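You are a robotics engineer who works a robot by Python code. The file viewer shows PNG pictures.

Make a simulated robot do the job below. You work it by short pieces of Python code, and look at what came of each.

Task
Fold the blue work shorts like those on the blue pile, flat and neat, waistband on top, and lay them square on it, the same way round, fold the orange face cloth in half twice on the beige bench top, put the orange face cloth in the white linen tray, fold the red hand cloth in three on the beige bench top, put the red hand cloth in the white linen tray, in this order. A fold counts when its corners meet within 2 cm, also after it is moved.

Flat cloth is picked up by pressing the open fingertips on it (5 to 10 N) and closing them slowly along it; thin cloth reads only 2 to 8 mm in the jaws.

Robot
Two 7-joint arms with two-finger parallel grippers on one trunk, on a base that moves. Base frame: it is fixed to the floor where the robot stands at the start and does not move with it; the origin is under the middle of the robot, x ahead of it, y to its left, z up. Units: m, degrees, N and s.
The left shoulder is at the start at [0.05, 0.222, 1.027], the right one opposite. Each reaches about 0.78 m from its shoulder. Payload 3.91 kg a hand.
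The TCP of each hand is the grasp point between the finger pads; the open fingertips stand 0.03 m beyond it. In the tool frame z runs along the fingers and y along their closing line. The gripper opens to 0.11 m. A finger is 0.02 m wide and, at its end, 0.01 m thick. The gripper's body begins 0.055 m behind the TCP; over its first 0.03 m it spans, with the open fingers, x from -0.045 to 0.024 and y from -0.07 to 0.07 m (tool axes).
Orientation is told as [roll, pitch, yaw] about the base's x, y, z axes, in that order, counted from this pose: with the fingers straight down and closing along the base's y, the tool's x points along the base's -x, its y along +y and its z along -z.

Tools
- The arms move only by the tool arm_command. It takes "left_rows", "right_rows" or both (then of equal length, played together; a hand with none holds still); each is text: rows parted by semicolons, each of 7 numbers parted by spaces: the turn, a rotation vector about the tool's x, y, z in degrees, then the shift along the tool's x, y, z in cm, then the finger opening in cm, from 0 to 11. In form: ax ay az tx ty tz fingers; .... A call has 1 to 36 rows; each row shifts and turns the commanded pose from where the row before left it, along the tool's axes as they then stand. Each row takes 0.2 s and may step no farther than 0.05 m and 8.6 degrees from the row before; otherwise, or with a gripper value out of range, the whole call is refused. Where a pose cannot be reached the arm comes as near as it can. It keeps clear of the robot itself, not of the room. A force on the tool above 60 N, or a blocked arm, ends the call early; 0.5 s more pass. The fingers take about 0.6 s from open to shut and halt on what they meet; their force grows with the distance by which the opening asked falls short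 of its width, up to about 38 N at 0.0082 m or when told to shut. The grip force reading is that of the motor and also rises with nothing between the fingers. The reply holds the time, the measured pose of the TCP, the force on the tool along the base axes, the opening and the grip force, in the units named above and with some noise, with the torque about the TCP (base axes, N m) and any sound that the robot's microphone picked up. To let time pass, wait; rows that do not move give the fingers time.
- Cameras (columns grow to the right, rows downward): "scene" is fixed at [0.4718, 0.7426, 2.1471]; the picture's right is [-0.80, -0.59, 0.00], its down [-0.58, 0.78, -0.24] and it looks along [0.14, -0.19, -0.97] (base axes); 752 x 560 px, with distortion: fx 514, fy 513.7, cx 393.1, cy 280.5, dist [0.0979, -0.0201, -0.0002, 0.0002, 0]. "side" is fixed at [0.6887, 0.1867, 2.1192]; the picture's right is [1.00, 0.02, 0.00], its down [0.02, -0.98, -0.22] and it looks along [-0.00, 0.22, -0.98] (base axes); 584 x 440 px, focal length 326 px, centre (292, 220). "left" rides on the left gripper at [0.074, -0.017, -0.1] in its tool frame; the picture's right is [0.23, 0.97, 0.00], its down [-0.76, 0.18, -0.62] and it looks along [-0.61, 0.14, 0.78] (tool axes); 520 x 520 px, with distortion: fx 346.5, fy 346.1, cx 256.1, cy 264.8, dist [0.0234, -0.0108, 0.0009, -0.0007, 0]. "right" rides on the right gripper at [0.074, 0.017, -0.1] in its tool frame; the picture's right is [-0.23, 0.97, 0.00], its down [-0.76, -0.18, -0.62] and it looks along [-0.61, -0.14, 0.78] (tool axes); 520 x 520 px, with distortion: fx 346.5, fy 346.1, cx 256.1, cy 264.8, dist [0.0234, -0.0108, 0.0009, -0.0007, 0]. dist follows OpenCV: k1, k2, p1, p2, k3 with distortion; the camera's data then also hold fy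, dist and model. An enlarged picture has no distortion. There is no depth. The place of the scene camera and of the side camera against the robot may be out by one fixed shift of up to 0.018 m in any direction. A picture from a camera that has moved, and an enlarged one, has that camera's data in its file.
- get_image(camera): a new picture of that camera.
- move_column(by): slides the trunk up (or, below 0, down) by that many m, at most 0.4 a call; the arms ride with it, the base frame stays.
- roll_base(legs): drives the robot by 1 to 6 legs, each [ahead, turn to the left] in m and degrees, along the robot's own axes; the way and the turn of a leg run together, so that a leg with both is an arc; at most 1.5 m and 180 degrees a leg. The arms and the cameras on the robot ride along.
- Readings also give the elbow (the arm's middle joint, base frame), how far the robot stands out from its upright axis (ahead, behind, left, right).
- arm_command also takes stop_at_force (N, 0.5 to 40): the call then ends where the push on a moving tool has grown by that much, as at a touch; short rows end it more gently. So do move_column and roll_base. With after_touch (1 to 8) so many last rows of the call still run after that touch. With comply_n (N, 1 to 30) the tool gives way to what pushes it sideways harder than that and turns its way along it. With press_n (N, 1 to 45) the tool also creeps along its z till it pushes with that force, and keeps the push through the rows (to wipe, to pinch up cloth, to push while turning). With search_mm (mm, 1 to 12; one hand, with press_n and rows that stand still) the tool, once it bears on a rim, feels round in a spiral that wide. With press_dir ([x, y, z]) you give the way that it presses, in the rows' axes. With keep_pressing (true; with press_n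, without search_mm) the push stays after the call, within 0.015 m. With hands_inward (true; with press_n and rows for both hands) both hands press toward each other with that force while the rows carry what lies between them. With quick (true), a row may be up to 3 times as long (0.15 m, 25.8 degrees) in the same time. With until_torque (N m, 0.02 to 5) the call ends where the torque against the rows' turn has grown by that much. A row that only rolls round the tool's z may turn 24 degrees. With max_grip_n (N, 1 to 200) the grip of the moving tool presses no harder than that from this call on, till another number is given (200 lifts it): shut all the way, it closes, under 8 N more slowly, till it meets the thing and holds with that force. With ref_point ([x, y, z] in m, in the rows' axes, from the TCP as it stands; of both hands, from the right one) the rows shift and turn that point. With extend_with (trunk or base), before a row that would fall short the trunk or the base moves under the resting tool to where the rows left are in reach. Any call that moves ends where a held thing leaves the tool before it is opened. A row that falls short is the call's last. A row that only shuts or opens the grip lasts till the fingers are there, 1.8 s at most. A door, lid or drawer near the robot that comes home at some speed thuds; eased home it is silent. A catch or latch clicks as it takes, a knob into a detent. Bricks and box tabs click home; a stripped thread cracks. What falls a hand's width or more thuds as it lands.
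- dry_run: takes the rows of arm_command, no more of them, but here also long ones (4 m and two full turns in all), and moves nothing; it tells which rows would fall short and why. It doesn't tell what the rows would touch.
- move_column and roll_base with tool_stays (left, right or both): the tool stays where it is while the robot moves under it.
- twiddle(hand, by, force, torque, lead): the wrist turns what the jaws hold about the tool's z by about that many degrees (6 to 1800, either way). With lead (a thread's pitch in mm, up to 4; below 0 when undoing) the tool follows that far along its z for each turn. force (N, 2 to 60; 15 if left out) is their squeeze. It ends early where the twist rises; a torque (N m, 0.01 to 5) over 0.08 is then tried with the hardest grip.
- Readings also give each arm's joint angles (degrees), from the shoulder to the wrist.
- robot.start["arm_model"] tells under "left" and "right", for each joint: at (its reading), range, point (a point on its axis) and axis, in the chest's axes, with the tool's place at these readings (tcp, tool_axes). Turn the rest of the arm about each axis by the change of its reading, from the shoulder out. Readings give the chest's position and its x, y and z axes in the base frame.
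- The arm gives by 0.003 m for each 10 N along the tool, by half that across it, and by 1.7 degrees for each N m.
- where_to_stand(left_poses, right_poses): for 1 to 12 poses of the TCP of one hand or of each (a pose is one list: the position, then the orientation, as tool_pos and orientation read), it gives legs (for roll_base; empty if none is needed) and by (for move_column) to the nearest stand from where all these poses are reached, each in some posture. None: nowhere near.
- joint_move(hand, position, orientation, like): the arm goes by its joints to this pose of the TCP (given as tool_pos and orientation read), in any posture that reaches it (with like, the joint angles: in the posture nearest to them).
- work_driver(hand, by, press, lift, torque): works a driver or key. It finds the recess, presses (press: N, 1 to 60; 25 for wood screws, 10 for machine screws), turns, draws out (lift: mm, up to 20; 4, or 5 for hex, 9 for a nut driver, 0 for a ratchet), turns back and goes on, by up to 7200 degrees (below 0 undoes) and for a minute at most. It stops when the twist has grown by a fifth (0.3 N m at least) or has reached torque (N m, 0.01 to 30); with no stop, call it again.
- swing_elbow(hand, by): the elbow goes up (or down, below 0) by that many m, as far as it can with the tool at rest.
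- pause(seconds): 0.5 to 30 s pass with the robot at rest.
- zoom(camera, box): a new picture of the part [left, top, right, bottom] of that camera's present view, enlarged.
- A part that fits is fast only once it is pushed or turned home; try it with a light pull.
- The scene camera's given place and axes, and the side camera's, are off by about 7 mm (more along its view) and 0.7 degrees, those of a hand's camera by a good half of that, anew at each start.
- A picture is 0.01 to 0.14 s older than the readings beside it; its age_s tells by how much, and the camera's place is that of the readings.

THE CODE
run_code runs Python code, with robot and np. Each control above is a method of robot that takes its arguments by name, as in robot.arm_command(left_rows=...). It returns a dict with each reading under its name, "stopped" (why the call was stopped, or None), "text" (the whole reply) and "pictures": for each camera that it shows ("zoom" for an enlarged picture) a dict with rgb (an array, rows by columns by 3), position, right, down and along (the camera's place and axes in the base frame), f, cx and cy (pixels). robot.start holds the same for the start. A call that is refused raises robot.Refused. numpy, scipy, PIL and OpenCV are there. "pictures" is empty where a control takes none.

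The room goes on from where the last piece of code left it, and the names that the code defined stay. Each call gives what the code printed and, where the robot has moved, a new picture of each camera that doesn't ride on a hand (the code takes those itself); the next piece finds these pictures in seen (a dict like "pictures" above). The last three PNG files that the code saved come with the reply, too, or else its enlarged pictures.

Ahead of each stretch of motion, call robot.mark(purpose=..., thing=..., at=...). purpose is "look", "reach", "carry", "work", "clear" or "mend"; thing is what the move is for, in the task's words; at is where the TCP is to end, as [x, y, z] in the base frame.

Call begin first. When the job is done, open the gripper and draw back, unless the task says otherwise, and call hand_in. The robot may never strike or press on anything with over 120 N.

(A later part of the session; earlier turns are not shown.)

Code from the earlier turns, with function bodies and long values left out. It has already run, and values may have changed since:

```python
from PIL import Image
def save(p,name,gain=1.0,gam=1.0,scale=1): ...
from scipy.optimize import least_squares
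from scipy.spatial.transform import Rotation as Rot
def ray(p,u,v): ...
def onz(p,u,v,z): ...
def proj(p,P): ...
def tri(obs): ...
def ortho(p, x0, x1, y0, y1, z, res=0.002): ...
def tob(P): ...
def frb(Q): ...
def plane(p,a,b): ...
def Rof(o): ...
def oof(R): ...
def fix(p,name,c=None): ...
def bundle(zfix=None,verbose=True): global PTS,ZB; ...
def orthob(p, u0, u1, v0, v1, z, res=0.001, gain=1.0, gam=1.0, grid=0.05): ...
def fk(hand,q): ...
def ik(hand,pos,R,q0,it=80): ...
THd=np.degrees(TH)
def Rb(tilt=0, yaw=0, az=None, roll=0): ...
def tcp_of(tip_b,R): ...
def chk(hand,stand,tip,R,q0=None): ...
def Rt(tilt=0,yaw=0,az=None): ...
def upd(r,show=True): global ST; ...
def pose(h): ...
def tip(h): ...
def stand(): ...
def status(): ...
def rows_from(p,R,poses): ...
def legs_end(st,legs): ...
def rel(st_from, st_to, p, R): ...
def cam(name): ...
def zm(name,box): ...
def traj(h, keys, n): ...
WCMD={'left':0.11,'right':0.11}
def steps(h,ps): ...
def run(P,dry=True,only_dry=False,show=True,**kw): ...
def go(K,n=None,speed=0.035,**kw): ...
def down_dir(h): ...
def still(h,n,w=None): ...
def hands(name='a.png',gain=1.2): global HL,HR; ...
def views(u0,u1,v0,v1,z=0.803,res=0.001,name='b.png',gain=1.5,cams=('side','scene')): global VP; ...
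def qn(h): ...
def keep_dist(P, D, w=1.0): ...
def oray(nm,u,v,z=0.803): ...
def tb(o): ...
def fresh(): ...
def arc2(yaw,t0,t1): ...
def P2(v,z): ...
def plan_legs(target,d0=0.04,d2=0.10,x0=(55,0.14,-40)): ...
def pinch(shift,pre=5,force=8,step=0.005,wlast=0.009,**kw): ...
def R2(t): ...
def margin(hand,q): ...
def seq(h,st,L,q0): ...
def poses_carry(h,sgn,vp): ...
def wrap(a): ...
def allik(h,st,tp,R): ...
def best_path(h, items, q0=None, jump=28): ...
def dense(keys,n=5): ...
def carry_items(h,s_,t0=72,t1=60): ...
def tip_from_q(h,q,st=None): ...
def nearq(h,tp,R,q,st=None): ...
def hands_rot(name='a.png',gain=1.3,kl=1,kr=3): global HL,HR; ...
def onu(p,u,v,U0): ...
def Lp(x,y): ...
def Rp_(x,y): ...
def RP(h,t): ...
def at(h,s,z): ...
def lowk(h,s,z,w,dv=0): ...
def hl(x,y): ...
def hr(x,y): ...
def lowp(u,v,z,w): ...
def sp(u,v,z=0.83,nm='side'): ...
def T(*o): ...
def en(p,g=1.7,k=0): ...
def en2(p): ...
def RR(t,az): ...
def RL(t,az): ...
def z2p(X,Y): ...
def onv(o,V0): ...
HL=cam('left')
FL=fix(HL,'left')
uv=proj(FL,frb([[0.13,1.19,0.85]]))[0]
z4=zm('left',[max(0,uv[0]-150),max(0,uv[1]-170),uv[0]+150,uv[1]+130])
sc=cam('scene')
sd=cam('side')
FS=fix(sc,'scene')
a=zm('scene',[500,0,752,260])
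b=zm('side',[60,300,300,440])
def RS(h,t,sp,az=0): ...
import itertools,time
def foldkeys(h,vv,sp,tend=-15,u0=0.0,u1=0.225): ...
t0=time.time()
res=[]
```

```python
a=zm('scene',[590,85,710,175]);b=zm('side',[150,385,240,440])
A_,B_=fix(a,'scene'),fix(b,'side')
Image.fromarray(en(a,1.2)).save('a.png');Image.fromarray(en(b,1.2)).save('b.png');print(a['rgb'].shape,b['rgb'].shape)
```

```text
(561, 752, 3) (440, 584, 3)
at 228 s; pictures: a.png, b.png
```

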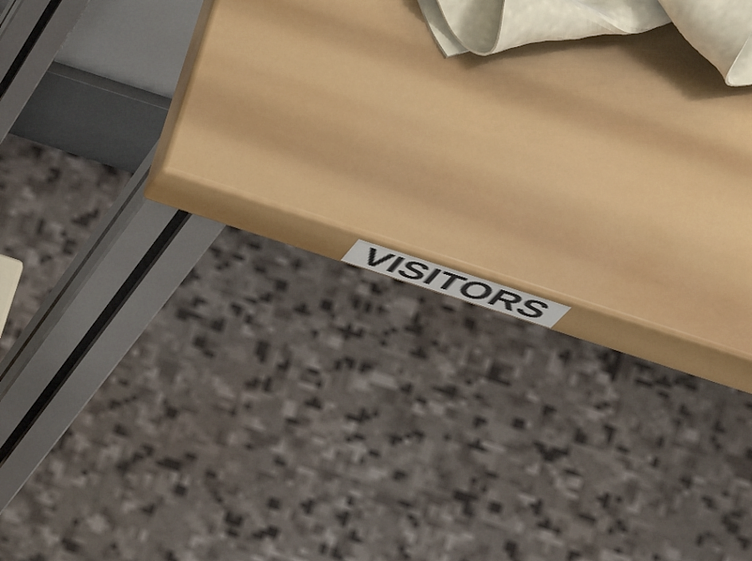

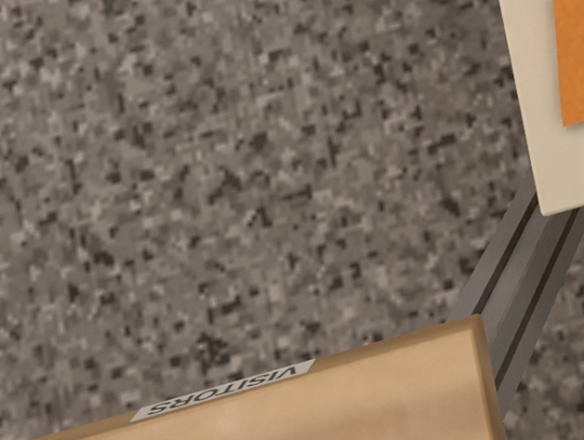

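```python
print('lower corner',T((A_,144,196),(B_,481,314)))
print('top corner',T((A_,168,170),(B_,473,330)))
print('label',T((A_,341,260),(B_,315,359)),T((A_,357,240),(B_,310,371)),T((A_,552,328),(B_,139,407)),T((A_,571,307),(B_,132,420)))
for nm,p,z in(('rag',(700,75),0.92),('black',(745,115),0.92),('paper',(690,10),0.9)): print(nm,tob(onz(FS,*p,z)))
print('cloth heap',tob(onz(FS,657,85,0.9)),tob(onz(FS,735,60,0.9)),tob(onz(FS,720,98,0.9)))
```

```text
lower corner (array([-0.0352, -0.0333,  0.8249]), [0.0003, 0.0003])
top corner (array([-0.0365, -0.034 ,  0.846 ]), [0.0014, 0.0014])
label (array([-0.1267, -0.0318,  0.8266]), [0.0001, 0.0001]) (array([-0.126 , -0.0327,  0.8418]), [0.0006, 0.0006]) (array([-0.2229, -0.0305,  0.8283]), [0.0004, 0.0004]) (array([-0.2218, -0.0313,  0.8447]), [0.0005, 0.0005])
rag [-0.1943 -0.1527  0.92  ]
black [-0.3248 -0.0752  0.92  ]
paper [-0.1264 -0.3534  0.9   ]
cloth heap [-0.1063 -0.1075  0.9   ] [-0.2728 -0.2404  0.9   ] [-0.2648 -0.1201  0.9   ]
at 228 s; pictures: none, as the robot has not moved
```

```python
def best_flip(h,items,q0=None,jump=24,sgn=-1):
    val=None;back=[];Qs=[]
    for st,tp,R in items:
        r_=allik(h,st,tp,R)
        if r_ is None: return -99,None
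        Q,m,el=r_;m=np.minimum(m,sgn*Q[:,5]-5);k=(m>-12)&(Q[:,2]<30);Q,m=Q[k],m[k]
        if len(Q)==0: return -50,None
        if val is None: val=m if q0 is None else np.where(np.abs(Q-q0).max(1)<jump,m,-60)
        else:
            D=np.abs(Q[:,None]-Qs[-1][None]).max(2);c=np.where(D<jump,val[None]-D*0.01,-60)
            back.append(c.argmax(1));val=np.minimum(c.max(1),m)
        Qs.append(Q)
    i=val.argmax();best=val[i];path=[Qs[-1][i]]
    for b,Q in zip(back[::-1],Qs[-2::-1]): i=b[i];path.append(Q[i])
    return best,np.array(path[::-1]).round()
def fk2(h,vv,sp,te,t0=80,u1=0.225):
    return [(np.array([-0.004,vv,0.80]),RS(h,t0,sp)),(np.array([0.035,vv,0.875]),RS(h,62,sp)),(np.array([0.125,vv,0.915]),RS(h,35,sp)),(np.array([u1,vv,0.83]),RS(h,te,sp))]
for su,z,sp_,te in itertools.product([-0.42,-0.39,-0.36,-0.33],[1.16,1.2,1.235],[10],[0,12]):
    st=(su,0.78,0,z);o=[]
    for dv in(0.117,0.05):
        m,p=best_flip('left',[(st,a_,b_) for a_,b_ in dense(fk2('left',0.78+dv,sp_,te),6)]);o.append((round(m),None if p is None else (p[0],p[-1])))
    print(st,sp_,te,o)
def emu(K,st):
    # dry-run key poses as if the robot stood at st
    s0=stand();Rz=Rot.from_euler('z',s0[2]-st[2],degrees=True).as_matrix();P={}
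    for h,ks in K.items():
        P[h]=[]
        for p,R,w in ks:
            q=Rz@(np.array(p)-[st[0],st[1],st[3]])+[s0[0],s0[1],s0[3]];P[h].append((tcp_of(q,Rz@R),Rz@R,w))
    return robot.dry_run(**{h+'_rows':rows_from(*pose(h),ps) for h,ps in P.items()})['text']
for su in(-0.42,-0.39,-0.36):
  for dv in(0.117,0.05):
    ks=fk2('left',0.78+dv,10,5)
    K={'left':[(np.array([-0.0,0.95,0.93]),RS('left',60,10),0.06),(ks[0][0]+[-0.03,0,0],ks[0][1],0.07)]+[(p,R,0.0) for p,R in dense(ks,3)]}
    print(su,dv,emu(K,(su,0.78,0,1.22)))
```

```text
(-0.42, 0.78, 0, 1.16) 10 0 [(-99, None), (-99, None)]
(-0.42, 0.78, 0, 1.16) 10 12 [(16, (array([ -8.,  34., -49., 112., -70., -42.,   5.]), array([ 59.,  -6.,  -4.,  38.,   9., -84., -84.]))), (10, (array([  1.,  26., -60., 107., -69., -51.,   1.]), array([ 79.,   0., -93.,  28.,  91., -63., -64.])))]
(-0.42, 0.78, 0, 1.2) 10 0 [(-99, None), (-99, None)]
(-0.42, 0.78, 0, 1.2) 10 12 [(12, (array([  1.,  36., -61., 102., -75., -49.,  18.]), array([ 74.,   8., -92.,  30.,  91., -60., -70.]))), (-99, None)]
(-0.42, 0.78, 0, 1.235) 10 0 [(-99, None), (-99, None)]
(-0.42, 0.78, 0, 1.235) 10 12 [(-60, (array([ 14.,  36., -80.,  93., -73., -59.,  29.]), array([ 71.,  -0., -92.,  13.,  96., -57., -81.]))), (-99, None)]
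(-0.39, 0.78, 0, 1.16) 10 0 [(-60, (array([-16.,  32., -44., 114., -77., -39.,   5.]), array([ 79.,   6., -91.,  26.,  97., -76., -72.]))), (-99, None)]
(-0.39, 0.78, 0, 1.16) 10 12 [(11, (array([-16.,  32., -44., 114., -77., -39.,   5.]), array([ 50., -10.,   4.,  55.,  -1., -93., -87.]))), (17, (array([  1.,  29., -67., 110., -70., -57.,   3.]), array([ 54.,  -6., -22.,  49.,  20., -87., -70.])))]
(-0.39, 0.78, 0, 1.2) 10 0 [(-99, None), (-99, None)]
(-0.39, 0.78, 0, 1.2) 10 12 [(18, (array([ -8.,  35., -56., 105., -81., -47.,  18.]), array([ 49.,  -3.,  -9.,  50.,  13., -85., -81.]))), (23, (array([ -3.,  25., -63., 101., -79., -52.,  11.]), array([ 57.,  -0., -41.,  43.,  37., -77., -65.])))]
(-0.39, 0.78, 0, 1.235) 10 0 [(-99, None), (-99, None)]
(-0.39, 0.78, 0, 1.235) 10 12 [(24, (array([  6.,  37., -74.,  96., -79., -58.,  28.]), array([ 50.,   2., -23.,  44.,  26., -77., -77.]))), (17, (array([  9.,  26., -79.,  92., -75., -62.,  22.]), array([ 71.,   4., -95.,  35.,  86., -56., -59.])))]
(-0.36, 0.78, 0, 1.16) 10 0 [(7, (array([-24.,  31., -42., 117., -83., -38.,   8.]), array([  55.,  -16.,   19.,   48.,  -15., -101.,  -91.]))), (13, (array([ -1.,  30., -71., 112., -74., -61.,   5.]), array([ 58., -10., -12.,  41.,  15., -96., -73.])))]
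(-0.36, 0.78, 0, 1.16) 10 12 [(7, (array([-24.,  31., -42., 117., -83., -38.,   8.]), array([ 43., -14.,   7.,  68.,  -5., -98., -90.]))), (13, (array([ -1.,  30., -71., 112., -74., -61.,   5.]), array([ 46.,  -8., -15.,  63.,  11., -94., -72.])))]
(-0.36, 0.78, 0, 1.2) 10 0 [(13, (array([-15.,  34., -53., 107., -87., -46.,  19.]), array([ 53.,  -9.,   5.,  43.,   0., -95., -86.]))), (16, (array([  4.,  29., -77., 103., -76., -64.,  14.]), array([ 75.,   3., -94.,  34.,  94., -70., -61.])))]
(-0.36, 0.78, 0, 1.2) 10 12 [(14, (array([-15.,  34., -53., 107., -87., -46.,  19.]), array([ 41.,  -8.,  -2.,  64.,   4., -92., -85.]))), (19, (array([-12.,  23., -57., 103., -87., -48.,  11.]), array([ 45.,  -4., -24.,  58.,  19., -86., -68.])))]
(-0.36, 0.78, 0, 1.235) 10 0 [(17, (array([ -5.,  36., -65.,  98., -87., -54.,  27.]), array([ 71.,  10., -92.,  35.,  94., -68., -68.]))), (-60, (array([  4.,  27., -77.,  94., -80., -63.,  21.]), array([ 71.,  -2., -95.,  22.,  96., -67., -67.])))]
(-0.36, 0.78, 0, 1.235) 10 12 [(19, (array([ -5.,  36., -65.,  98., -87., -54.,  27.]), array([ 40.,  -3., -10.,  58.,  12., -85., -81.]))), (24, (array([  4.,  27., -77.,  94., -80., -63.,  21.]), array([ 49.,   3., -42.,  52.,  35., -76., -61.])))]
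(-0.33, 0.78, 0, 1.16) 10 0 [(3, (array([-28.,  32., -43., 118., -89., -41.,  11.]), array([  48.,  -18.,   17.,   62.,  -15., -107.,  -93.]))), (9, (array([ -1.,  32., -77., 114., -76., -67.,   6.]), array([  49.,  -14.,   -5.,   57.,    5., -104.,  -75.])))]
(-0.33, 0.78, 0, 1.16) 10 12 [(3, (array([-28.,  32., -43., 118., -89., -41.,  11.]), array([  37.,  -14.,    5.,   78.,   -5., -103.,  -90.]))), (9, (array([ -1.,  32., -77., 114., -76., -67.,   6.]), array([  38.,  -13.,   -9.,   74.,    2., -100.,  -76.])))]
(-0.33, 0.78, 0, 1.2) 10 0 [(9, (array([-22.,  33., -49., 109., -94., -45.,  21.]), array([  45.,  -12.,    8.,   58.,   -4., -102.,  -88.]))), (15, (array([ -1.,  30., -77., 104., -80., -66.,  14.]), array([ 48.,  -7., -19.,  52.,  19., -96., -69.])))]
(-0.33, 0.78, 0, 1.2) 10 12 [(10, (array([-22.,  33., -49., 109., -94., -45.,  21.]), array([ 34., -11.,   1.,  74.,  -0., -96., -87.]))), (15, (array([ -1.,  30., -77., 104., -80., -66.,  14.]), array([ 37.,  -7., -17.,  69.,  10., -92., -71.])))]
(-0.33, 0.78, 0, 1.235) 10 0 [(15, (array([-13.,  35., -61., 100., -93., -54.,  28.]), array([ 44.,  -7.,  -1.,  53.,   5., -95., -84.]))), (20, (array([ -0.,  27., -78.,  95., -83., -65.,  21.]), array([ 50.,  -2., -33.,  46.,  33., -87., -66.])))]
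(-0.33, 0.78, 0, 1.235) 10 12 [(15, (array([-13.,  35., -61., 100., -93., -54.,  28.]), array([ 33.,  -7.,  -3.,  70.,   4., -90., -85.]))), (20, (array([ -0.,  27., -78.,  95., -83., -65.,  21.]), array([ 38.,  -2., -26.,  65.,  18., -85., -66.])))]
-0.42 0.117 left hand would fall short: row 12 (row 12: the arm is stretched; short by 0.012 m and 3.0 degrees; the last pose is in reach with the trunk moved by -0.1 m; with extend_with the robot looks for a place from which the rows are in reach)
-0.42 0.05 left hand would fall short: row 12 (row 12: the arm is stretched; short by 0.019 m and 4.0 degrees; no clear posture reaches the last pose from here; it does with the base 0.1 m ahead and 0.0 to the left; it does with the tool turned by [20.0, -22.0, 5.0] degrees about the base axes; with extend_with the robot looks for a place from which the rows are in reach)
-0.39 0.117 every row is in reach
-0.39 0.05 every row is in reach
-0.36 0.117 left hand would fall short: row 2 (row 2: the arm would meet the robot's body; short by 0.067 m and 9.0 degrees; another posture of the arm reaches the last pose; with extend_with the robot looks for a place from which the rows are in reach)
-0.36 0.05 left hand would fall short: row 2 (row 2: the arm would meet the robot's body; short by 0.123 m and 13.0 degrees; another posture of the arm reaches the last pose; with extend_with the robot looks for a place from which the rows are in reach)
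at 228 s; pictures: scene, side
```

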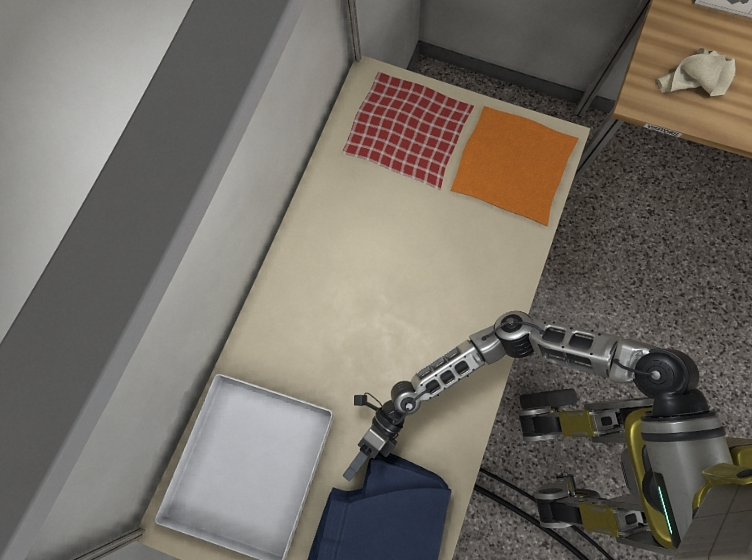

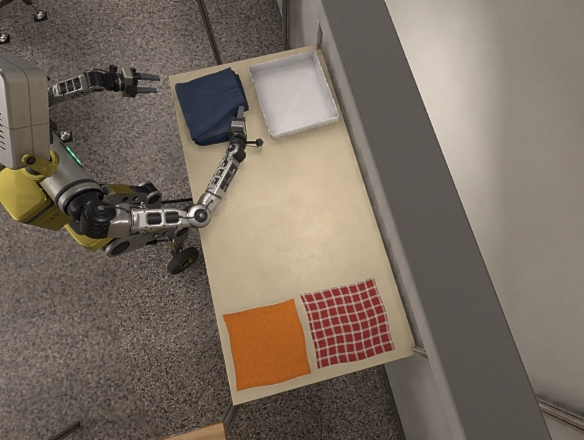

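```python
M=np.array([-0.39,0.78,0.0])
s=least_squares(lambda x:(legs_end(stand(),[[x[0],0],[x[1],x[2]]])-M)*[1,1,0.01],[-0.2,0.12,-28.8])
legs=[[float(s.x[0]),0.0],[float(s.x[1]),float(s.x[2])]];print(legs,legs_end(stand(),legs))
robot.mark(purpose='reach',thing='orange face cloth',at=[float(x) for x in tcp_of([0.168,0.245,0.815],Rt(35,0))])
upd(robot.move_column(by=0.058),False)
upd(robot.roll_base(legs=legs))
RD=Rt(36,0,0)
K={'right':[(0.55,[0.21,0.40,0.89],Rt(45,-5,10),0.08),(1,[0.168,0.245,0.82],RD,0.095)],
   'left':[(0.55,[0.0,0.93,0.93],RS('left',66,5),0.07),(1,[-0.04,0.90,0.82],RS('left',78,10),0.08)]}
P={h:traj(h,k,18) for h,k in K.items()};print({h:steps(h,P[h]) for h in P})
run(P,only_dry=True)
```

```text
[[-0.2648467630705996, 0.0], [0.19861262151044534, -28.8]] [-0.39  0.78  0.  ]
t 232.9 stand [-0.386  0.782 -0.8    1.221]
  left tip [0.1075 0.9717 1.0076] ori [58.2, -0.4, -96.7] F [2.4, 0.6, -1.5] w 0.06 g 0.1 q [ 11  48 -18 129  33 -58 -66] el [-0.27  1.22  1.02]
  right tip [0.2906 0.6794 0.9476] ori [-74.0, 0.0, 149.2] F [1.9, -1.0, 2.2] w 0.0449 g 0.1 q [ 49  28 -55  62 -65  22  24] el [-0.13  0.43  1.05]
{'right': [np.float64(0.03288199220284333), np.float64(8.915247025007439)], 'left': [np.float64(0.018073488986070165), np.float64(2.5146565612346223)]}
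DRY: left hand would fall short: row 17, 18 (row 17: the arm would meet the robot's body; short by 0.011 m and 1.0 degrees; no clear posture reaches the last pose from here; it does with the base -0.1 m ahead and 0.0 to the left; it does with the tool turned by [-1.0, 15.0, -1.0] degrees about the base axes; with extend_with the robot looks for a place from which the rows are in reach) {'right': array([0.033, 8.915]), 'left': array([0.018, 2.515])}
at 233 s; pictures: scene, side
```

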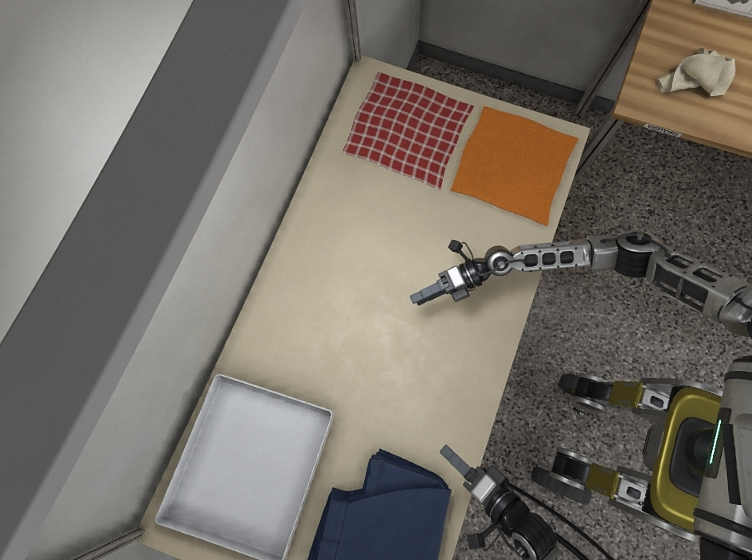

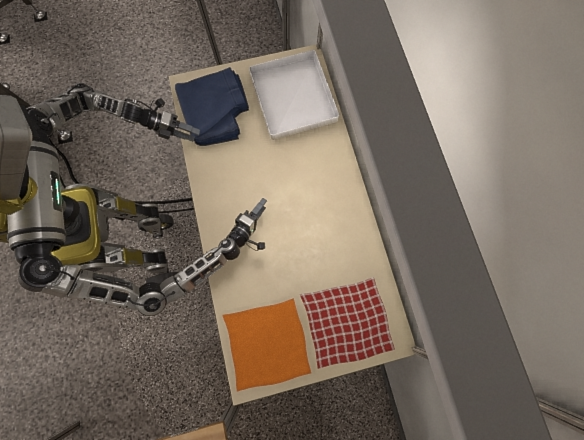

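```python
K={'right':[(0.55,[0.21,0.40,0.89],Rt(45,-8,10),0.08),(1,[0.168,0.245,0.818],RD,0.095)],
   'left':[(0.5,[0.0,0.935,0.925],RS('left',64,5),0.085),(0.75,[-0.006,0.91,0.855],RS('left',72,8),0.09),(1,[-0.012,0.90,0.805],RS('left',78,10),0.09)]}
P={h:traj(h,k,20) for h,k in K.items()};print({h:steps(h,P[h]) for h in P})
run(P)
hands()
views(-0.05,0.45,-0.05,0.45,z=0.803,res=0.0008,gain=1.2)
```

```text
{'right': [np.float64(0.02956170708606505), np.float64(7.754739384676069)], 'left': [np.float64(0.021110100655293642), np.float64(2.405993708959654)]}
t 238.1 stand [-0.385  0.782 -0.8    1.221]
  left tip [-0.012   0.8998  0.8052] ori [77.9, -2.0, -84.3] F [3.8, -0.4, -0.6] w 0.0897 g 0.2 q [-25  21 -32 104 -96 -27  18] el [-0.44  1.1   0.96]
  right tip [0.1676 0.2454 0.8179] ori [-0.5, 36.1, -165.0] F [1.3, 0.0, 0.1] w 0.0961 g 0.1 q [ 51  61 -75  54 -81  29 -18] el [-0.21  0.31  1.12]
at 238 s; pictures: scene, side, a.png, b.png
```

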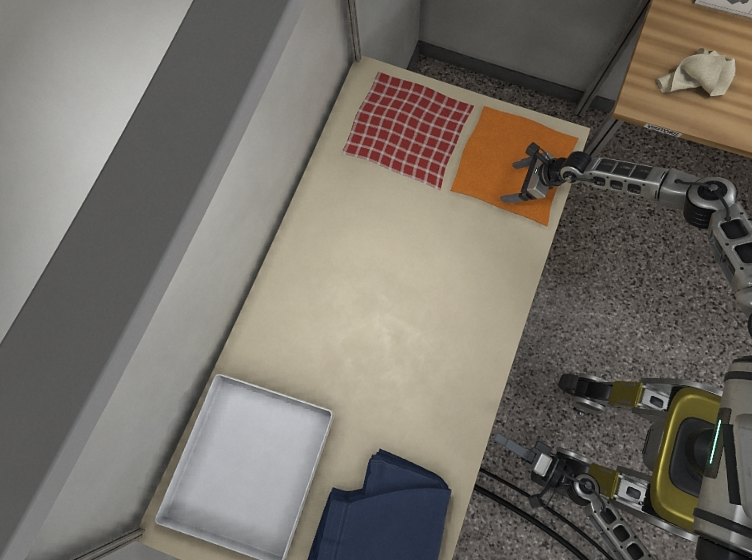

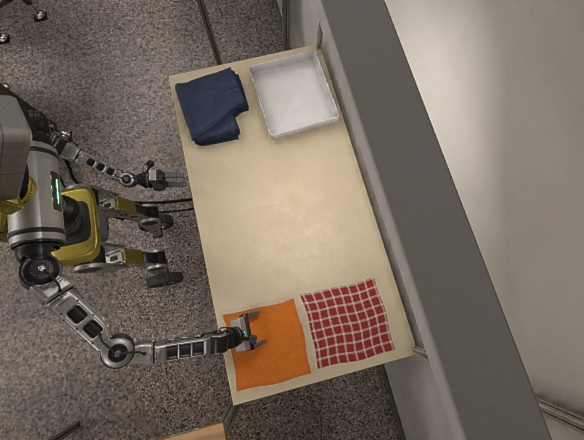

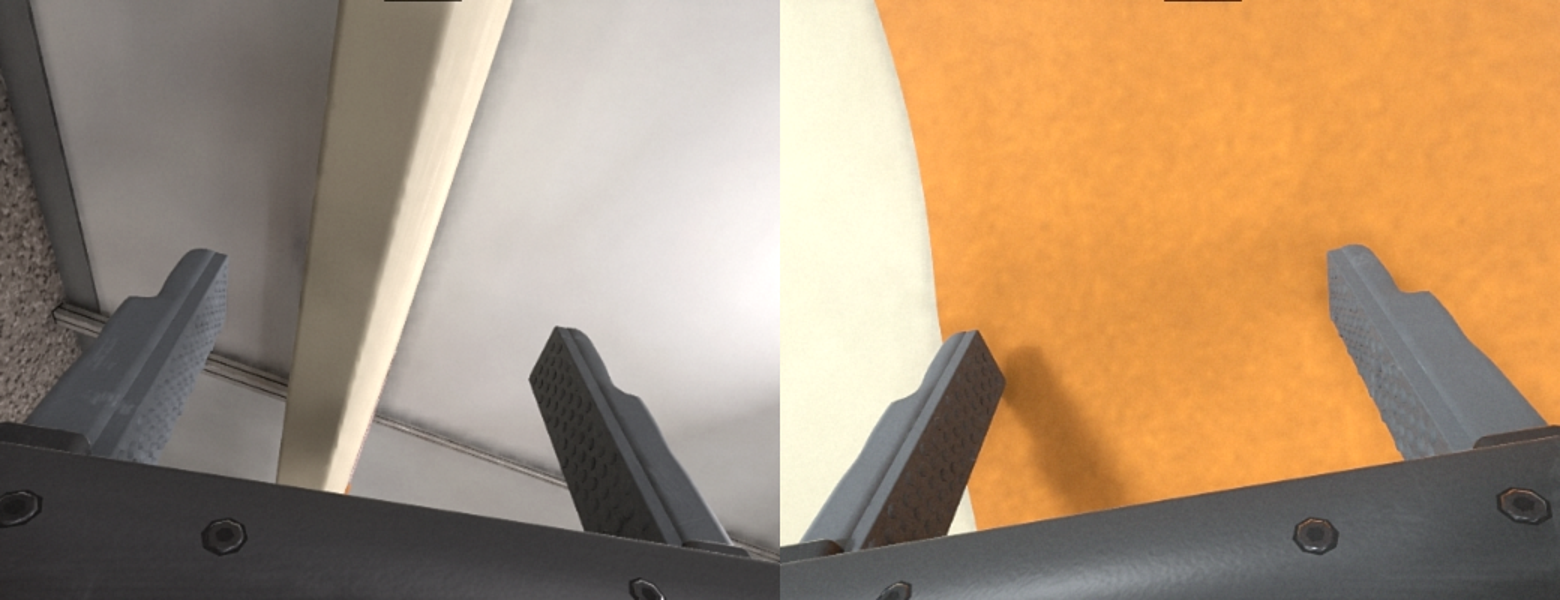

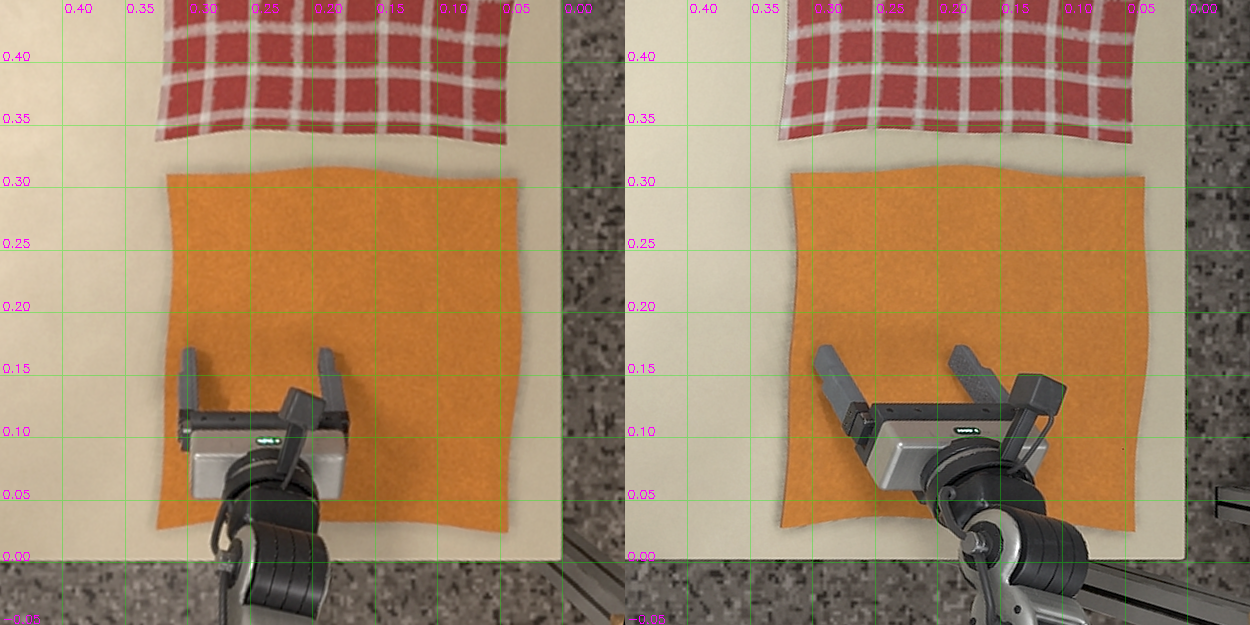

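```python
def slide(K,pre=5,n=None,force=8,speed=0.032,**kw):
    if n is None:
        for n in range(2,37-pre):
            m=np.max([steps(h,traj(h,k,n)) for h,k in K.items()],axis=0)
            if m[0]<=speed and m[1]<=8.0: break
    P={h:still(h,pre)+traj(h,k,n) for h,k in K.items()}
    return run(P,press_n=force,press_dir=down_dir(list(K)[0]),**kw)
t0=tip('right');t1=t0+[-0.050,0.60,0]
robot.mark(purpose='carry',thing='orange face cloth',at=[float(x) for x in tcp_of(t1,RD)])
slide({'right':[(1,t1,pose('right')[1],WCMD['right'])]},pre=5,n=26)
hands()
views(-0.1,0.35,0.55,1.05,z=0.803,res=0.0007,gain=1.2)
```

```text
t 245.1 stand [-0.386  0.782 -0.8    1.221]
  left tip [-0.0123  0.8998  0.8055] ori [77.9, -2.0, -84.3] F [3.7, -0.4, -0.6] w 0.0897 g 0.0 q [-25  21 -32 104 -96 -27  18] el [-0.44  1.1   0.96]
  right tip [0.1179 0.8455 0.8089] ori [-0.1, 36.5, -164.7] F [2.0, -1.2, 8.9] w 0.0932 g 1.1 q [  51    0  -86   73 -165   74   81] el [-0.11  0.58  1.03]
at 245 s; pictures: scene, side, a.png, b.png
```

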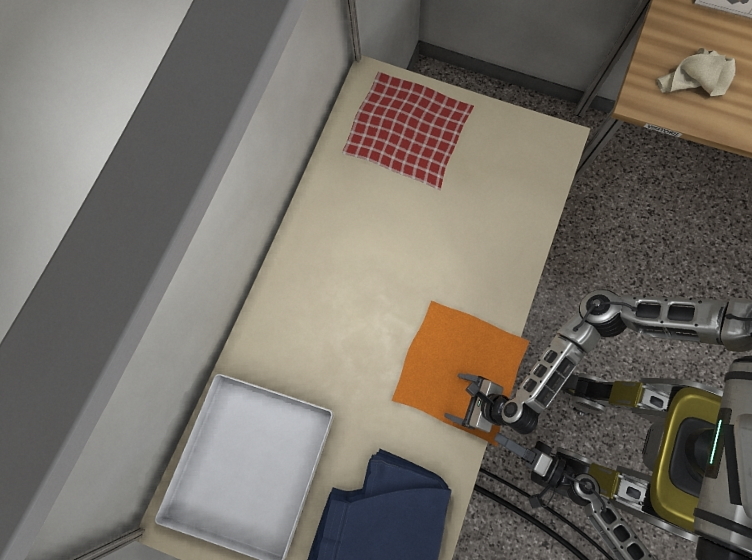

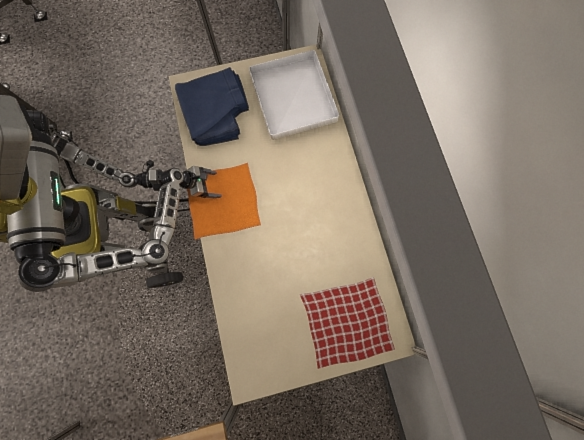

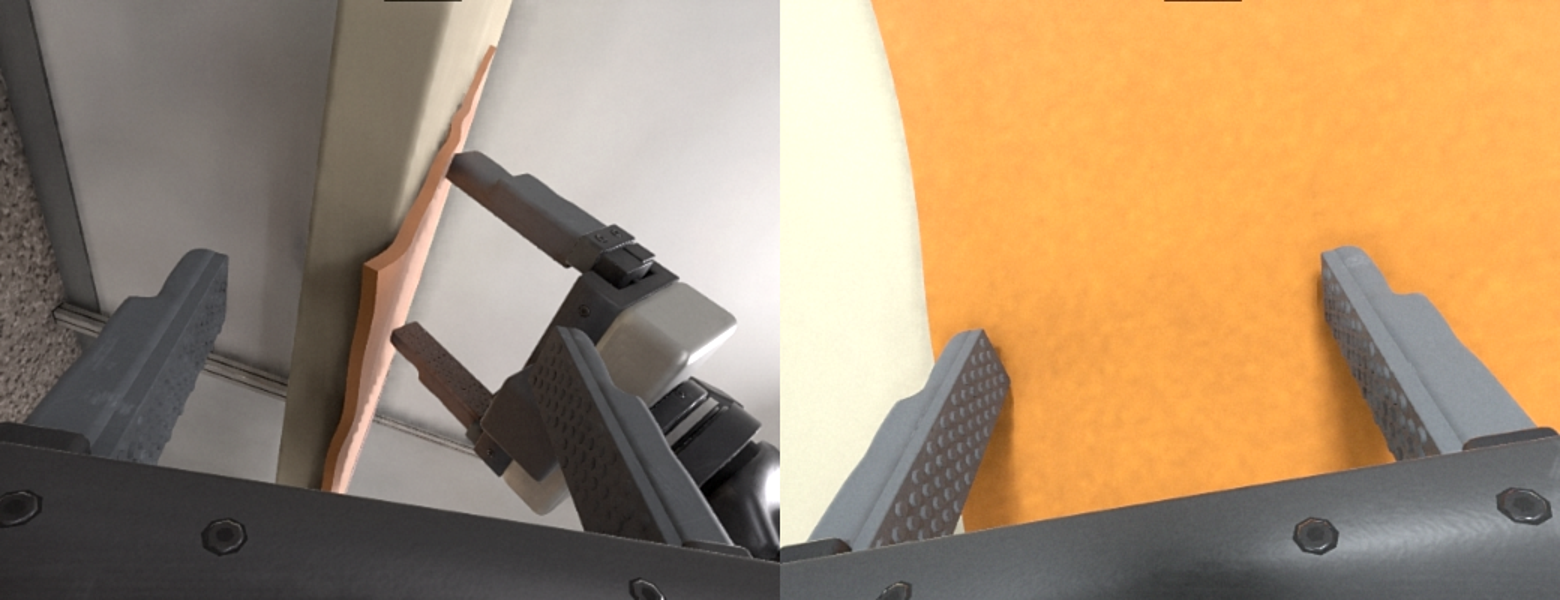

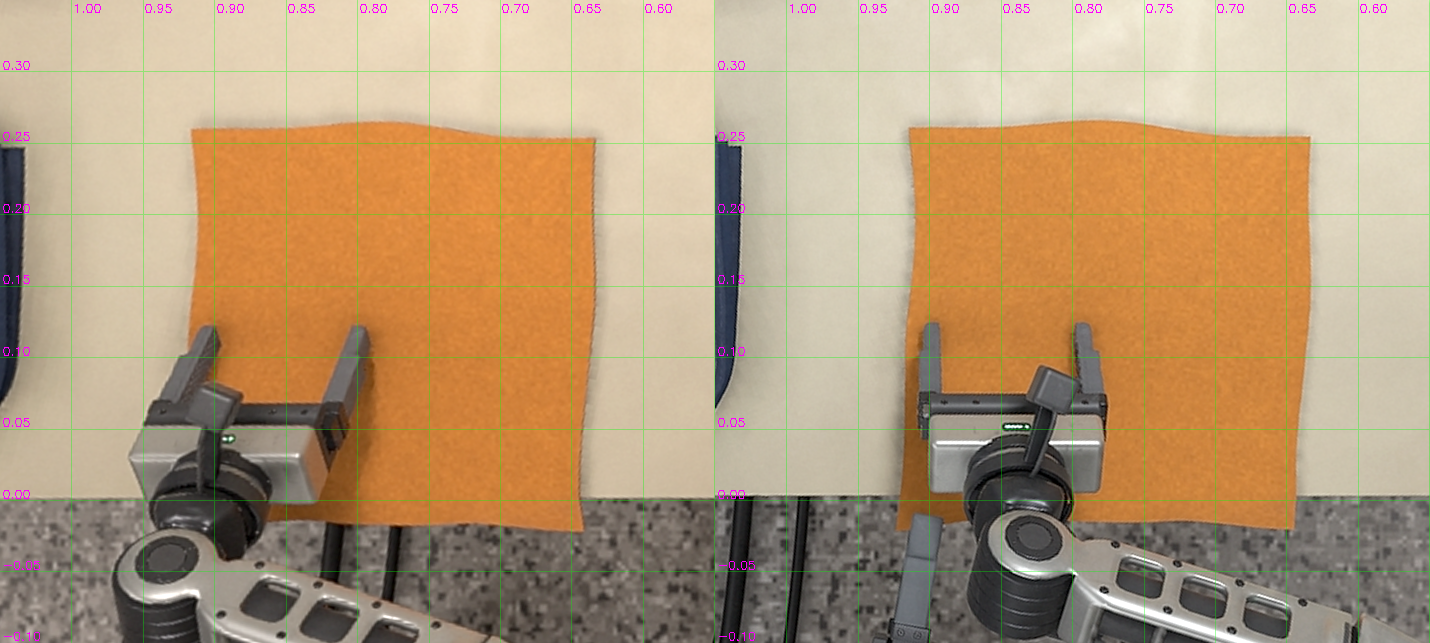

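```python
def jpath(h,qa,qb,n=10):
    for s in np.linspace(0,1,n+1):
        t,w,e=tip_from_q(h,qa+(qb-qa)*s);print(round(s,2),t.round(3),w.round(3),e.round(3))
A=(np.array([0.10,0.80,0.885]),Rt(42,-8,0));qa=nearq('right',*A,qn('right'));print(qa.round())
B=(np.array([-0.008,0.645,0.885]),RS('right',70,10));qb=nearq('right',*B,[-15,28,-35,115,-60,-30,0]);print(qb.round())
jpath('right',qa,qb)
```

```text
[  70.   11. -102.   98. -155.   82.  107.]
[-16.  39. -42. 127. -47. -44. -16.]
0.0 [0.1   0.8   0.885] [-0.048  0.8    1.049] [-0.063  0.52   1.116]
0.1 [0.021 0.848 0.842] [-0.063  0.791  1.037] [-0.083  0.506  1.078]
0.2 [-0.052  0.894  0.84 ] [-0.077  0.778  1.025] [-0.108  0.492  1.045]
0.3 [-0.102  0.93   0.872] [-0.09   0.763  1.014] [-0.138  0.478  1.016]
0.4 [-0.12   0.947  0.92 ] [-0.104  0.744  1.003] [-0.172  0.464  0.993]
0.5 [-0.107  0.942  0.967] [-0.118  0.724  0.992] [-0.208  0.45   0.976]
0.6 [-0.073  0.912  0.997] [-0.133  0.701  0.982] [-0.247  0.436  0.965]
0.7 [-0.033  0.862  1.001] [-0.151  0.678  0.973] [-0.285  0.423  0.961]
0.8 [-0.001  0.795  0.979] [-0.17   0.654  0.965] [-0.323  0.41   0.963]
0.9 [0.009 0.721 0.937] [-0.19   0.63   0.961] [-0.359  0.396  0.972]
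1.0 [-0.008  0.645  0.885] [-0.211  0.607  0.959] [-0.393  0.384  0.986]
at 245 s; pictures: none, as the robot has not moved
```

```python
st=stand()
for A in [(np.array([0.12,0.68,0.885]),Rt(38,-50,5)),(np.array([0.13,0.66,0.885]),RS('right',40,5)),(np.array([0.12,0.64,0.90]),RS('right',50,5))]:
    q=qn('right')
    for p,R in dense([(tip('right'),pose('right')[1]),A],10)[1:]: q=nearq('right',p,R,q)
    print('qa',q.round())
    B=(np.array([-0.008,0.645,0.875]),RS('right',72,10));qb=nearq('right',*B,[-10,35,-45,120,-60,-45,0]);print(qb.round())
    jpath('right',q,qb,6)
```

```text
qa [  62.   35.  -88.  108. -153.   71.  131.]
[-12.  42. -48. 124. -55. -46.  -6.]
0.0 [0.12  0.68  0.885] [-0.015  0.668  1.059] [-0.116  0.401  1.101]
0.17 [0.025 0.773 0.85 ] [-0.045  0.665  1.028] [-0.148  0.397  1.06 ]
0.33 [-0.041  0.839  0.883] [-0.076  0.658  1.002] [-0.187  0.392  1.026]
0.5 [-0.053  0.857  0.94 ] [-0.108  0.648  0.981] [-0.231  0.388  1.002]
0.67 [-0.023  0.821  0.97 ] [-0.142  0.636  0.963] [-0.279  0.383  0.988]
0.83 [0.006 0.743 0.946] [-0.178  0.622  0.95 ] [-0.328  0.378  0.984]
1.0 [-0.008  0.645  0.875] [-0.214  0.607  0.942] [-0.376  0.373  0.991]
qa [  99.   26. -136.  108.   29.  -48.   26.]
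[-12.  42. -48. 124. -55. -46.  -6.]
0.0 [0.13  0.66  0.885] [-0.011  0.641  1.053] [-0.068  0.437  1.249]
0.17 [0.071 0.751 0.855] [-0.057  0.674  1.016] [-0.077  0.428  1.166]
0.33 [0.032 0.804 0.859] [-0.096  0.69   0.997] [-0.11   0.418  1.092]
0.5 [0.017 0.815 0.874] [-0.127  0.69   0.983] [-0.164  0.408  1.033]
0.67 [0.015 0.785 0.882] [-0.153  0.674  0.97 ] [-0.231  0.397  0.995]
0.83 [0.011 0.723 0.88 ] [-0.181  0.645  0.955] [-0.305  0.385  0.981]
1.0 [-0.008  0.645  0.875] [-0.214  0.607  0.942] [-0.376  0.373  0.991]
qa [  91.   36. -130.  115.   11.  -60.   27.]
[-12.  42. -48. 124. -55. -46.  -6.]
0.0 [0.12 0.64 0.9 ] [-0.048  0.621  1.041] [-0.092  0.393  1.212]
0.17 [0.08  0.714 0.881] [-0.082  0.649  1.015] [-0.105  0.391  1.143]
0.33 [0.05  0.758 0.882] [-0.112  0.664  0.998] [-0.138  0.389  1.082]
0.5 [0.033 0.768 0.889] [-0.137  0.666  0.985] [-0.186  0.386  1.033]
0.67 [0.024 0.748 0.891] [-0.16   0.657  0.972] [-0.245  0.382  1.   ]
0.83 [0.012 0.704 0.886] [-0.184  0.636  0.957] [-0.31   0.378  0.986]
1.0 [-0.008  0.645  0.875] [-0.214  0.607  0.942] [-0.376  0.373  0.991]
at 245 s; pictures: none, as the robot has not moved
```

```python
def follow(h,keys,q=None):
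    q=qn(h) if q is None else q
    for p,R in dense([(tip(h),pose(h)[1])]+keys,8)[1:]:
        Q,m,el=allik(h,stand(),p,R);c=np.linalg.norm((Q-q)*[1.5,1.5,1.5,1,1,1,1],axis=1)+np.where(m<-1,500,0);q=Q[c.argmin()]
    return q
def jp(h,qa,qb,n=12): return np.array([tip_from_q(h,qa+(qb-qa)*s)[0] for s in np.linspace(0,1,n+1)])
res=[]
for va,ta,ya in itertools.product([0.78,0.70,0.62,0.56],[36,50,62],[0,-30]):
    A=(np.array([0.11,va,0.875]),Rt(ta,ya,15 if ta>40 else 0))
    try: qa=follow('right',[A])
    except Exception as e: continue
    if qa[5]<0: continue
    B=(np.array([-0.008,0.65,0.87]),RS('right',72,10));Q,m,el=allik('right',st,*B)
    for qb in Q[(m>8)&(Q[:,5]<-10)&(Q[:,2]<0)&(np.abs(Q[:,4])<120)][::2]:
        X=jp('right',qa,qb);L=np.linalg.norm(np.diff(X,axis=0),axis=1).sum()+np.linalg.norm(A[0]-tip('right'))
        res.append((round(L,3),X[:,1].max().round(3),X[:,2].min().round(3),va,ta,ya,qa.round(),qb.round()))
res.sort(key=lambda r:r[0])
for r in [r for r in res if r[2]>0.845][:14]: print(r)
```

```text
(np.float64(0.74), np.float64(0.817), np.float64(0.849), 0.62, 36, -30, array([  41.,   40.,  -64.,  111., -158.,   76.,   93.]), array([ -5.,  44., -57., 123., -56., -51.,  -1.]))
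(np.float64(0.742), np.float64(0.818), np.float64(0.85), 0.62, 36, -30, array([  41.,   40.,  -64.,  111., -158.,   76.,   93.]), array([  6.,  48., -70., 123., -55., -59.,   5.]))
(np.float64(0.748), np.float64(0.819), np.float64(0.848), 0.62, 36, -30, array([  41.,   40.,  -64.,  111., -158.,   76.,   93.]), array([-14.,  39., -46., 123., -56., -44.,  -8.]))
(np.float64(0.754), np.float64(0.824), np.float64(0.852), 0.62, 36, -30, array([  41.,   40.,  -64.,  111., -158.,   76.,   93.]), array([ 19.,  50., -85., 123., -53., -66.,  11.]))
(np.float64(0.766), np.float64(0.826), np.float64(0.849), 0.62, 36, -30, array([  41.,   40.,  -64.,  111., -158.,   76.,   93.]), array([-21.,  32., -37., 123., -54., -37., -16.]))
(np.float64(0.77), np.float64(0.827), np.float64(0.847), 0.62, 36, 0, array([  52.,   43.,  -77.,  111., -155.,   73.,   71.]), array([  32.,   49., -100.,  123.,  -50.,  -73.,   17.]))
(np.float64(0.775), np.float64(0.833), np.float64(0.855), 0.62, 36, -30, array([  41.,   40.,  -64.,  111., -158.,   76.,   93.]), array([  32.,   49., -100.,  123.,  -50.,  -73.,   17.]))
(np.float64(0.777), np.float64(0.889), np.float64(0.848), 0.7, 36, 0, array([  50.,   28.,  -76.,  105., -159.,   81.,   73.]), array([  55.,   42., -127.,  123.,  -44.,  -86.,   30.]))
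(np.float64(0.777), np.float64(0.889), np.float64(0.848), 0.7, 36, -30, array([  50.,   28.,  -76.,  105., -159.,   81.,  103.]), array([  55.,   42., -127.,  123.,  -44.,  -86.,   30.]))
(np.float64(0.787), np.float64(0.787), np.float64(0.847), 0.56, 36, -30, array([  56.,   54.,  -82.,  112., -150.,   63.,  100.]), array([ 19.,  50., -85., 123., -53., -66.,  11.]))
(np.float64(0.789), np.float64(0.836), np.float64(0.848), 0.62, 36, 0, array([  52.,   43.,  -77.,  111., -155.,   73.,   71.]), array([  45.,   47., -114.,  123.,  -47.,  -80.,   23.]))
(np.float64(0.789), np.float64(0.787), np.float64(0.846), 0.56, 36, -30, array([  56.,   54.,  -82.,  112., -150.,   63.,  100.]), array([  6.,  48., -70., 123., -55., -59.,   5.]))
(np.float64(0.794), np.float64(0.791), np.float64(0.848), 0.56, 36, -30, array([  56.,   54.,  -82.,  112., -150.,   63.,  100.]), array([  32.,   49., -100.,  123.,  -50.,  -73.,   17.]))
(np.float64(0.796), np.float64(0.835), np.float64(0.85), 0.62, 36, -30, array([  41.,   40.,  -64.,  111., -158.,   76.,   93.]), array([-26.,  25., -29., 123., -50., -30., -26.]))
at 245 s; pictures: none, as the robot has not moved
```

```python
t0=tip('right');R0=pose('right')[1]
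A=(np.array([0.11,0.62,0.90]),Rt(36,-30,0))
robot.mark(purpose='reach',thing='orange face cloth',at=[float(x) for x in tcp_of([-0.004,0.665,0.80],RS('right',78,10))])
go({'right':[(0.2,t0+[-0.008,0,0],R0,0.095),(0.36,t0+[-0.008,-0.004,0.03],R0,0.095),(0.6,[0.11,0.76,0.885],Rt(36,-12,0),0.09),(1,A[0],A[1],0.08)]},n=13)
B=(np.array([-0.014,0.64,0.87]),RS('right',72,10));qb=nearq('right',*B,[-10,41,-50,123,-56,-48,-4])
print(jp('right',qn('right'),qb).round(3).T)
```

```text
t 248.2 stand [-0.385  0.782 -0.8    1.222]
  left tip [-0.012   0.8999  0.8053] ori [77.9, -2.0, -84.3] F [4.0, -0.7, -1.3] w 0.0897 g 0.0 q [-25  21 -32 104 -96 -27  18] el [-0.44  1.1   0.96]
  right tip [0.11   0.6196 0.8962] ori [-19.5, 30.4, 160.1] F [0.0, 0.5, 1.3] w 0.081 g 0.1 q [  63   44  -88  113 -149   72  107] el [-0.14  0.36  1.12]
[[ 0.11   0.067  0.025 -0.011 -0.037 -0.051 -0.051 -0.042 -0.027 -0.01   0.     0.001 -0.014]
 [ 0.62   0.672  0.721  0.764  0.797  0.818  0.826  0.82   0.801  0.771  0.732  0.688  0.64 ]
 [ 0.896  0.867  0.857  0.863  0.882  0.907  0.932  0.952  0.961  0.957  0.938  0.908  0.87 ]]
at 248 s; pictures: scene, side
```

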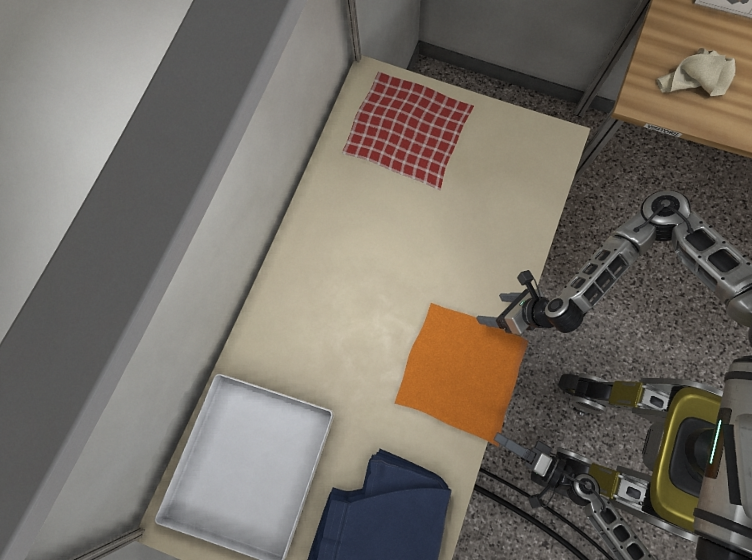

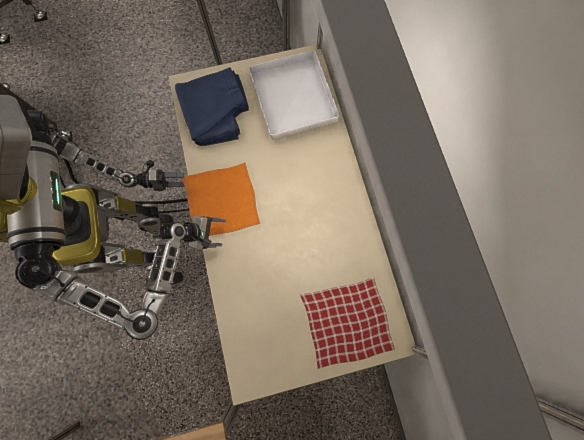

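```python
def R_from_q(h,q):
    Rc=Rot.from_euler('z',stand()[2]+THd,degrees=True).as_matrix();return Rc@fk(h,q)[1]
def handpts(h,t,R,w):
    s=-1 if h=='left' else 1
    L=[[x,y,0] for x in(-0.01,0.01) for y in(-w/2-0.01,w/2+0.01)]+[[x,y,z] for x in(-0.045,0.024) for y in(-0.07,0.07) for z in(-0.085,-0.115)]+[[0.095,s*0.017+y,z] for y in(-0.02,0.02) for z in(-0.12,-0.155)]
    return tob(frb(t)+np.array(L)@R.T)
q0=qn('right');lo=[]
for s_ in np.linspace(0,1,13):
    q=q0+(qb-q0)*s_;X=handpts('right',tip_from_q('right',q)[0],R_from_q('right',q),0.08);lo.append((X[:,2].min().round(3),X[:,1].max().round(3)))
print(np.array(lo).T)
assert min(l[0] for l in lo)>0.815
upd(robot.joint_move(hand='right',position=[float(x) for x in tcp_of(*B)],orientation=[float(x) for x in oof(B[1])],like=[float(x) for x in qb]))
K={'right':[(0.55,[-0.021,0.632,0.82],RS('right',76,10),0.085),(1,[-0.006,0.666,0.801],RS('right',78,10),0.07)],
   'left':[(1,[-0.006,0.899,0.801],RS('left',78,10),0.07)]}
go(K,n=7)
hands_rot()
views(-0.1,0.35,0.55,1.05,z=0.803,res=0.0007,gain=1.2)
```

```text
[[0.877 0.845 0.829 0.829 0.841 0.861 0.884 0.89  0.89  0.884 0.87  0.85  0.822]
 [0.703 0.733 0.766 0.803 0.828 0.84  0.84  0.827 0.808 0.783 0.746 0.702 0.67 ]]
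t 251.4 stand [-0.385  0.782 -0.8    1.221]
  left tip [-0.0121  0.8998  0.8053] ori [77.9, -2.0, -84.3] F [4.1, -0.4, -1.9] w 0.0897 g 0.0 q [-25  21 -32 104 -96 -27  18] el [-0.44  1.1   0.96]
  right tip [-0.0138  0.6396  0.8697] ori [-72.2, -3.1, 114.8] F [2.6, 2.3, 2.2] w 0.081 g 0.1 q [-11  44 -51 124 -57 -48  -2] el [-0.37  0.36  1.  ]
t 253.4 stand [-0.385  0.782 -0.8    1.221]
  left tip [-0.0052  0.8994  0.8011] ori [78.4, -2.2, -84.4] F [4.2, -0.9, -1.2] w 0.069 g 0.1 q [-24  21 -33 102 -97 -28  20] el [-0.43  1.1   0.96]
  right tip [-0.0057  0.6668  0.8012] ori [-78.3, -2.1, 115.3] F [1.1, 0.2, 1.6] w 0.0695 g 0.0 q [-10  32 -54 102 -83 -44  19] el [-0.37  0.42  0.96]
at 253 s; pictures: scene, side, a.png, b.png
```

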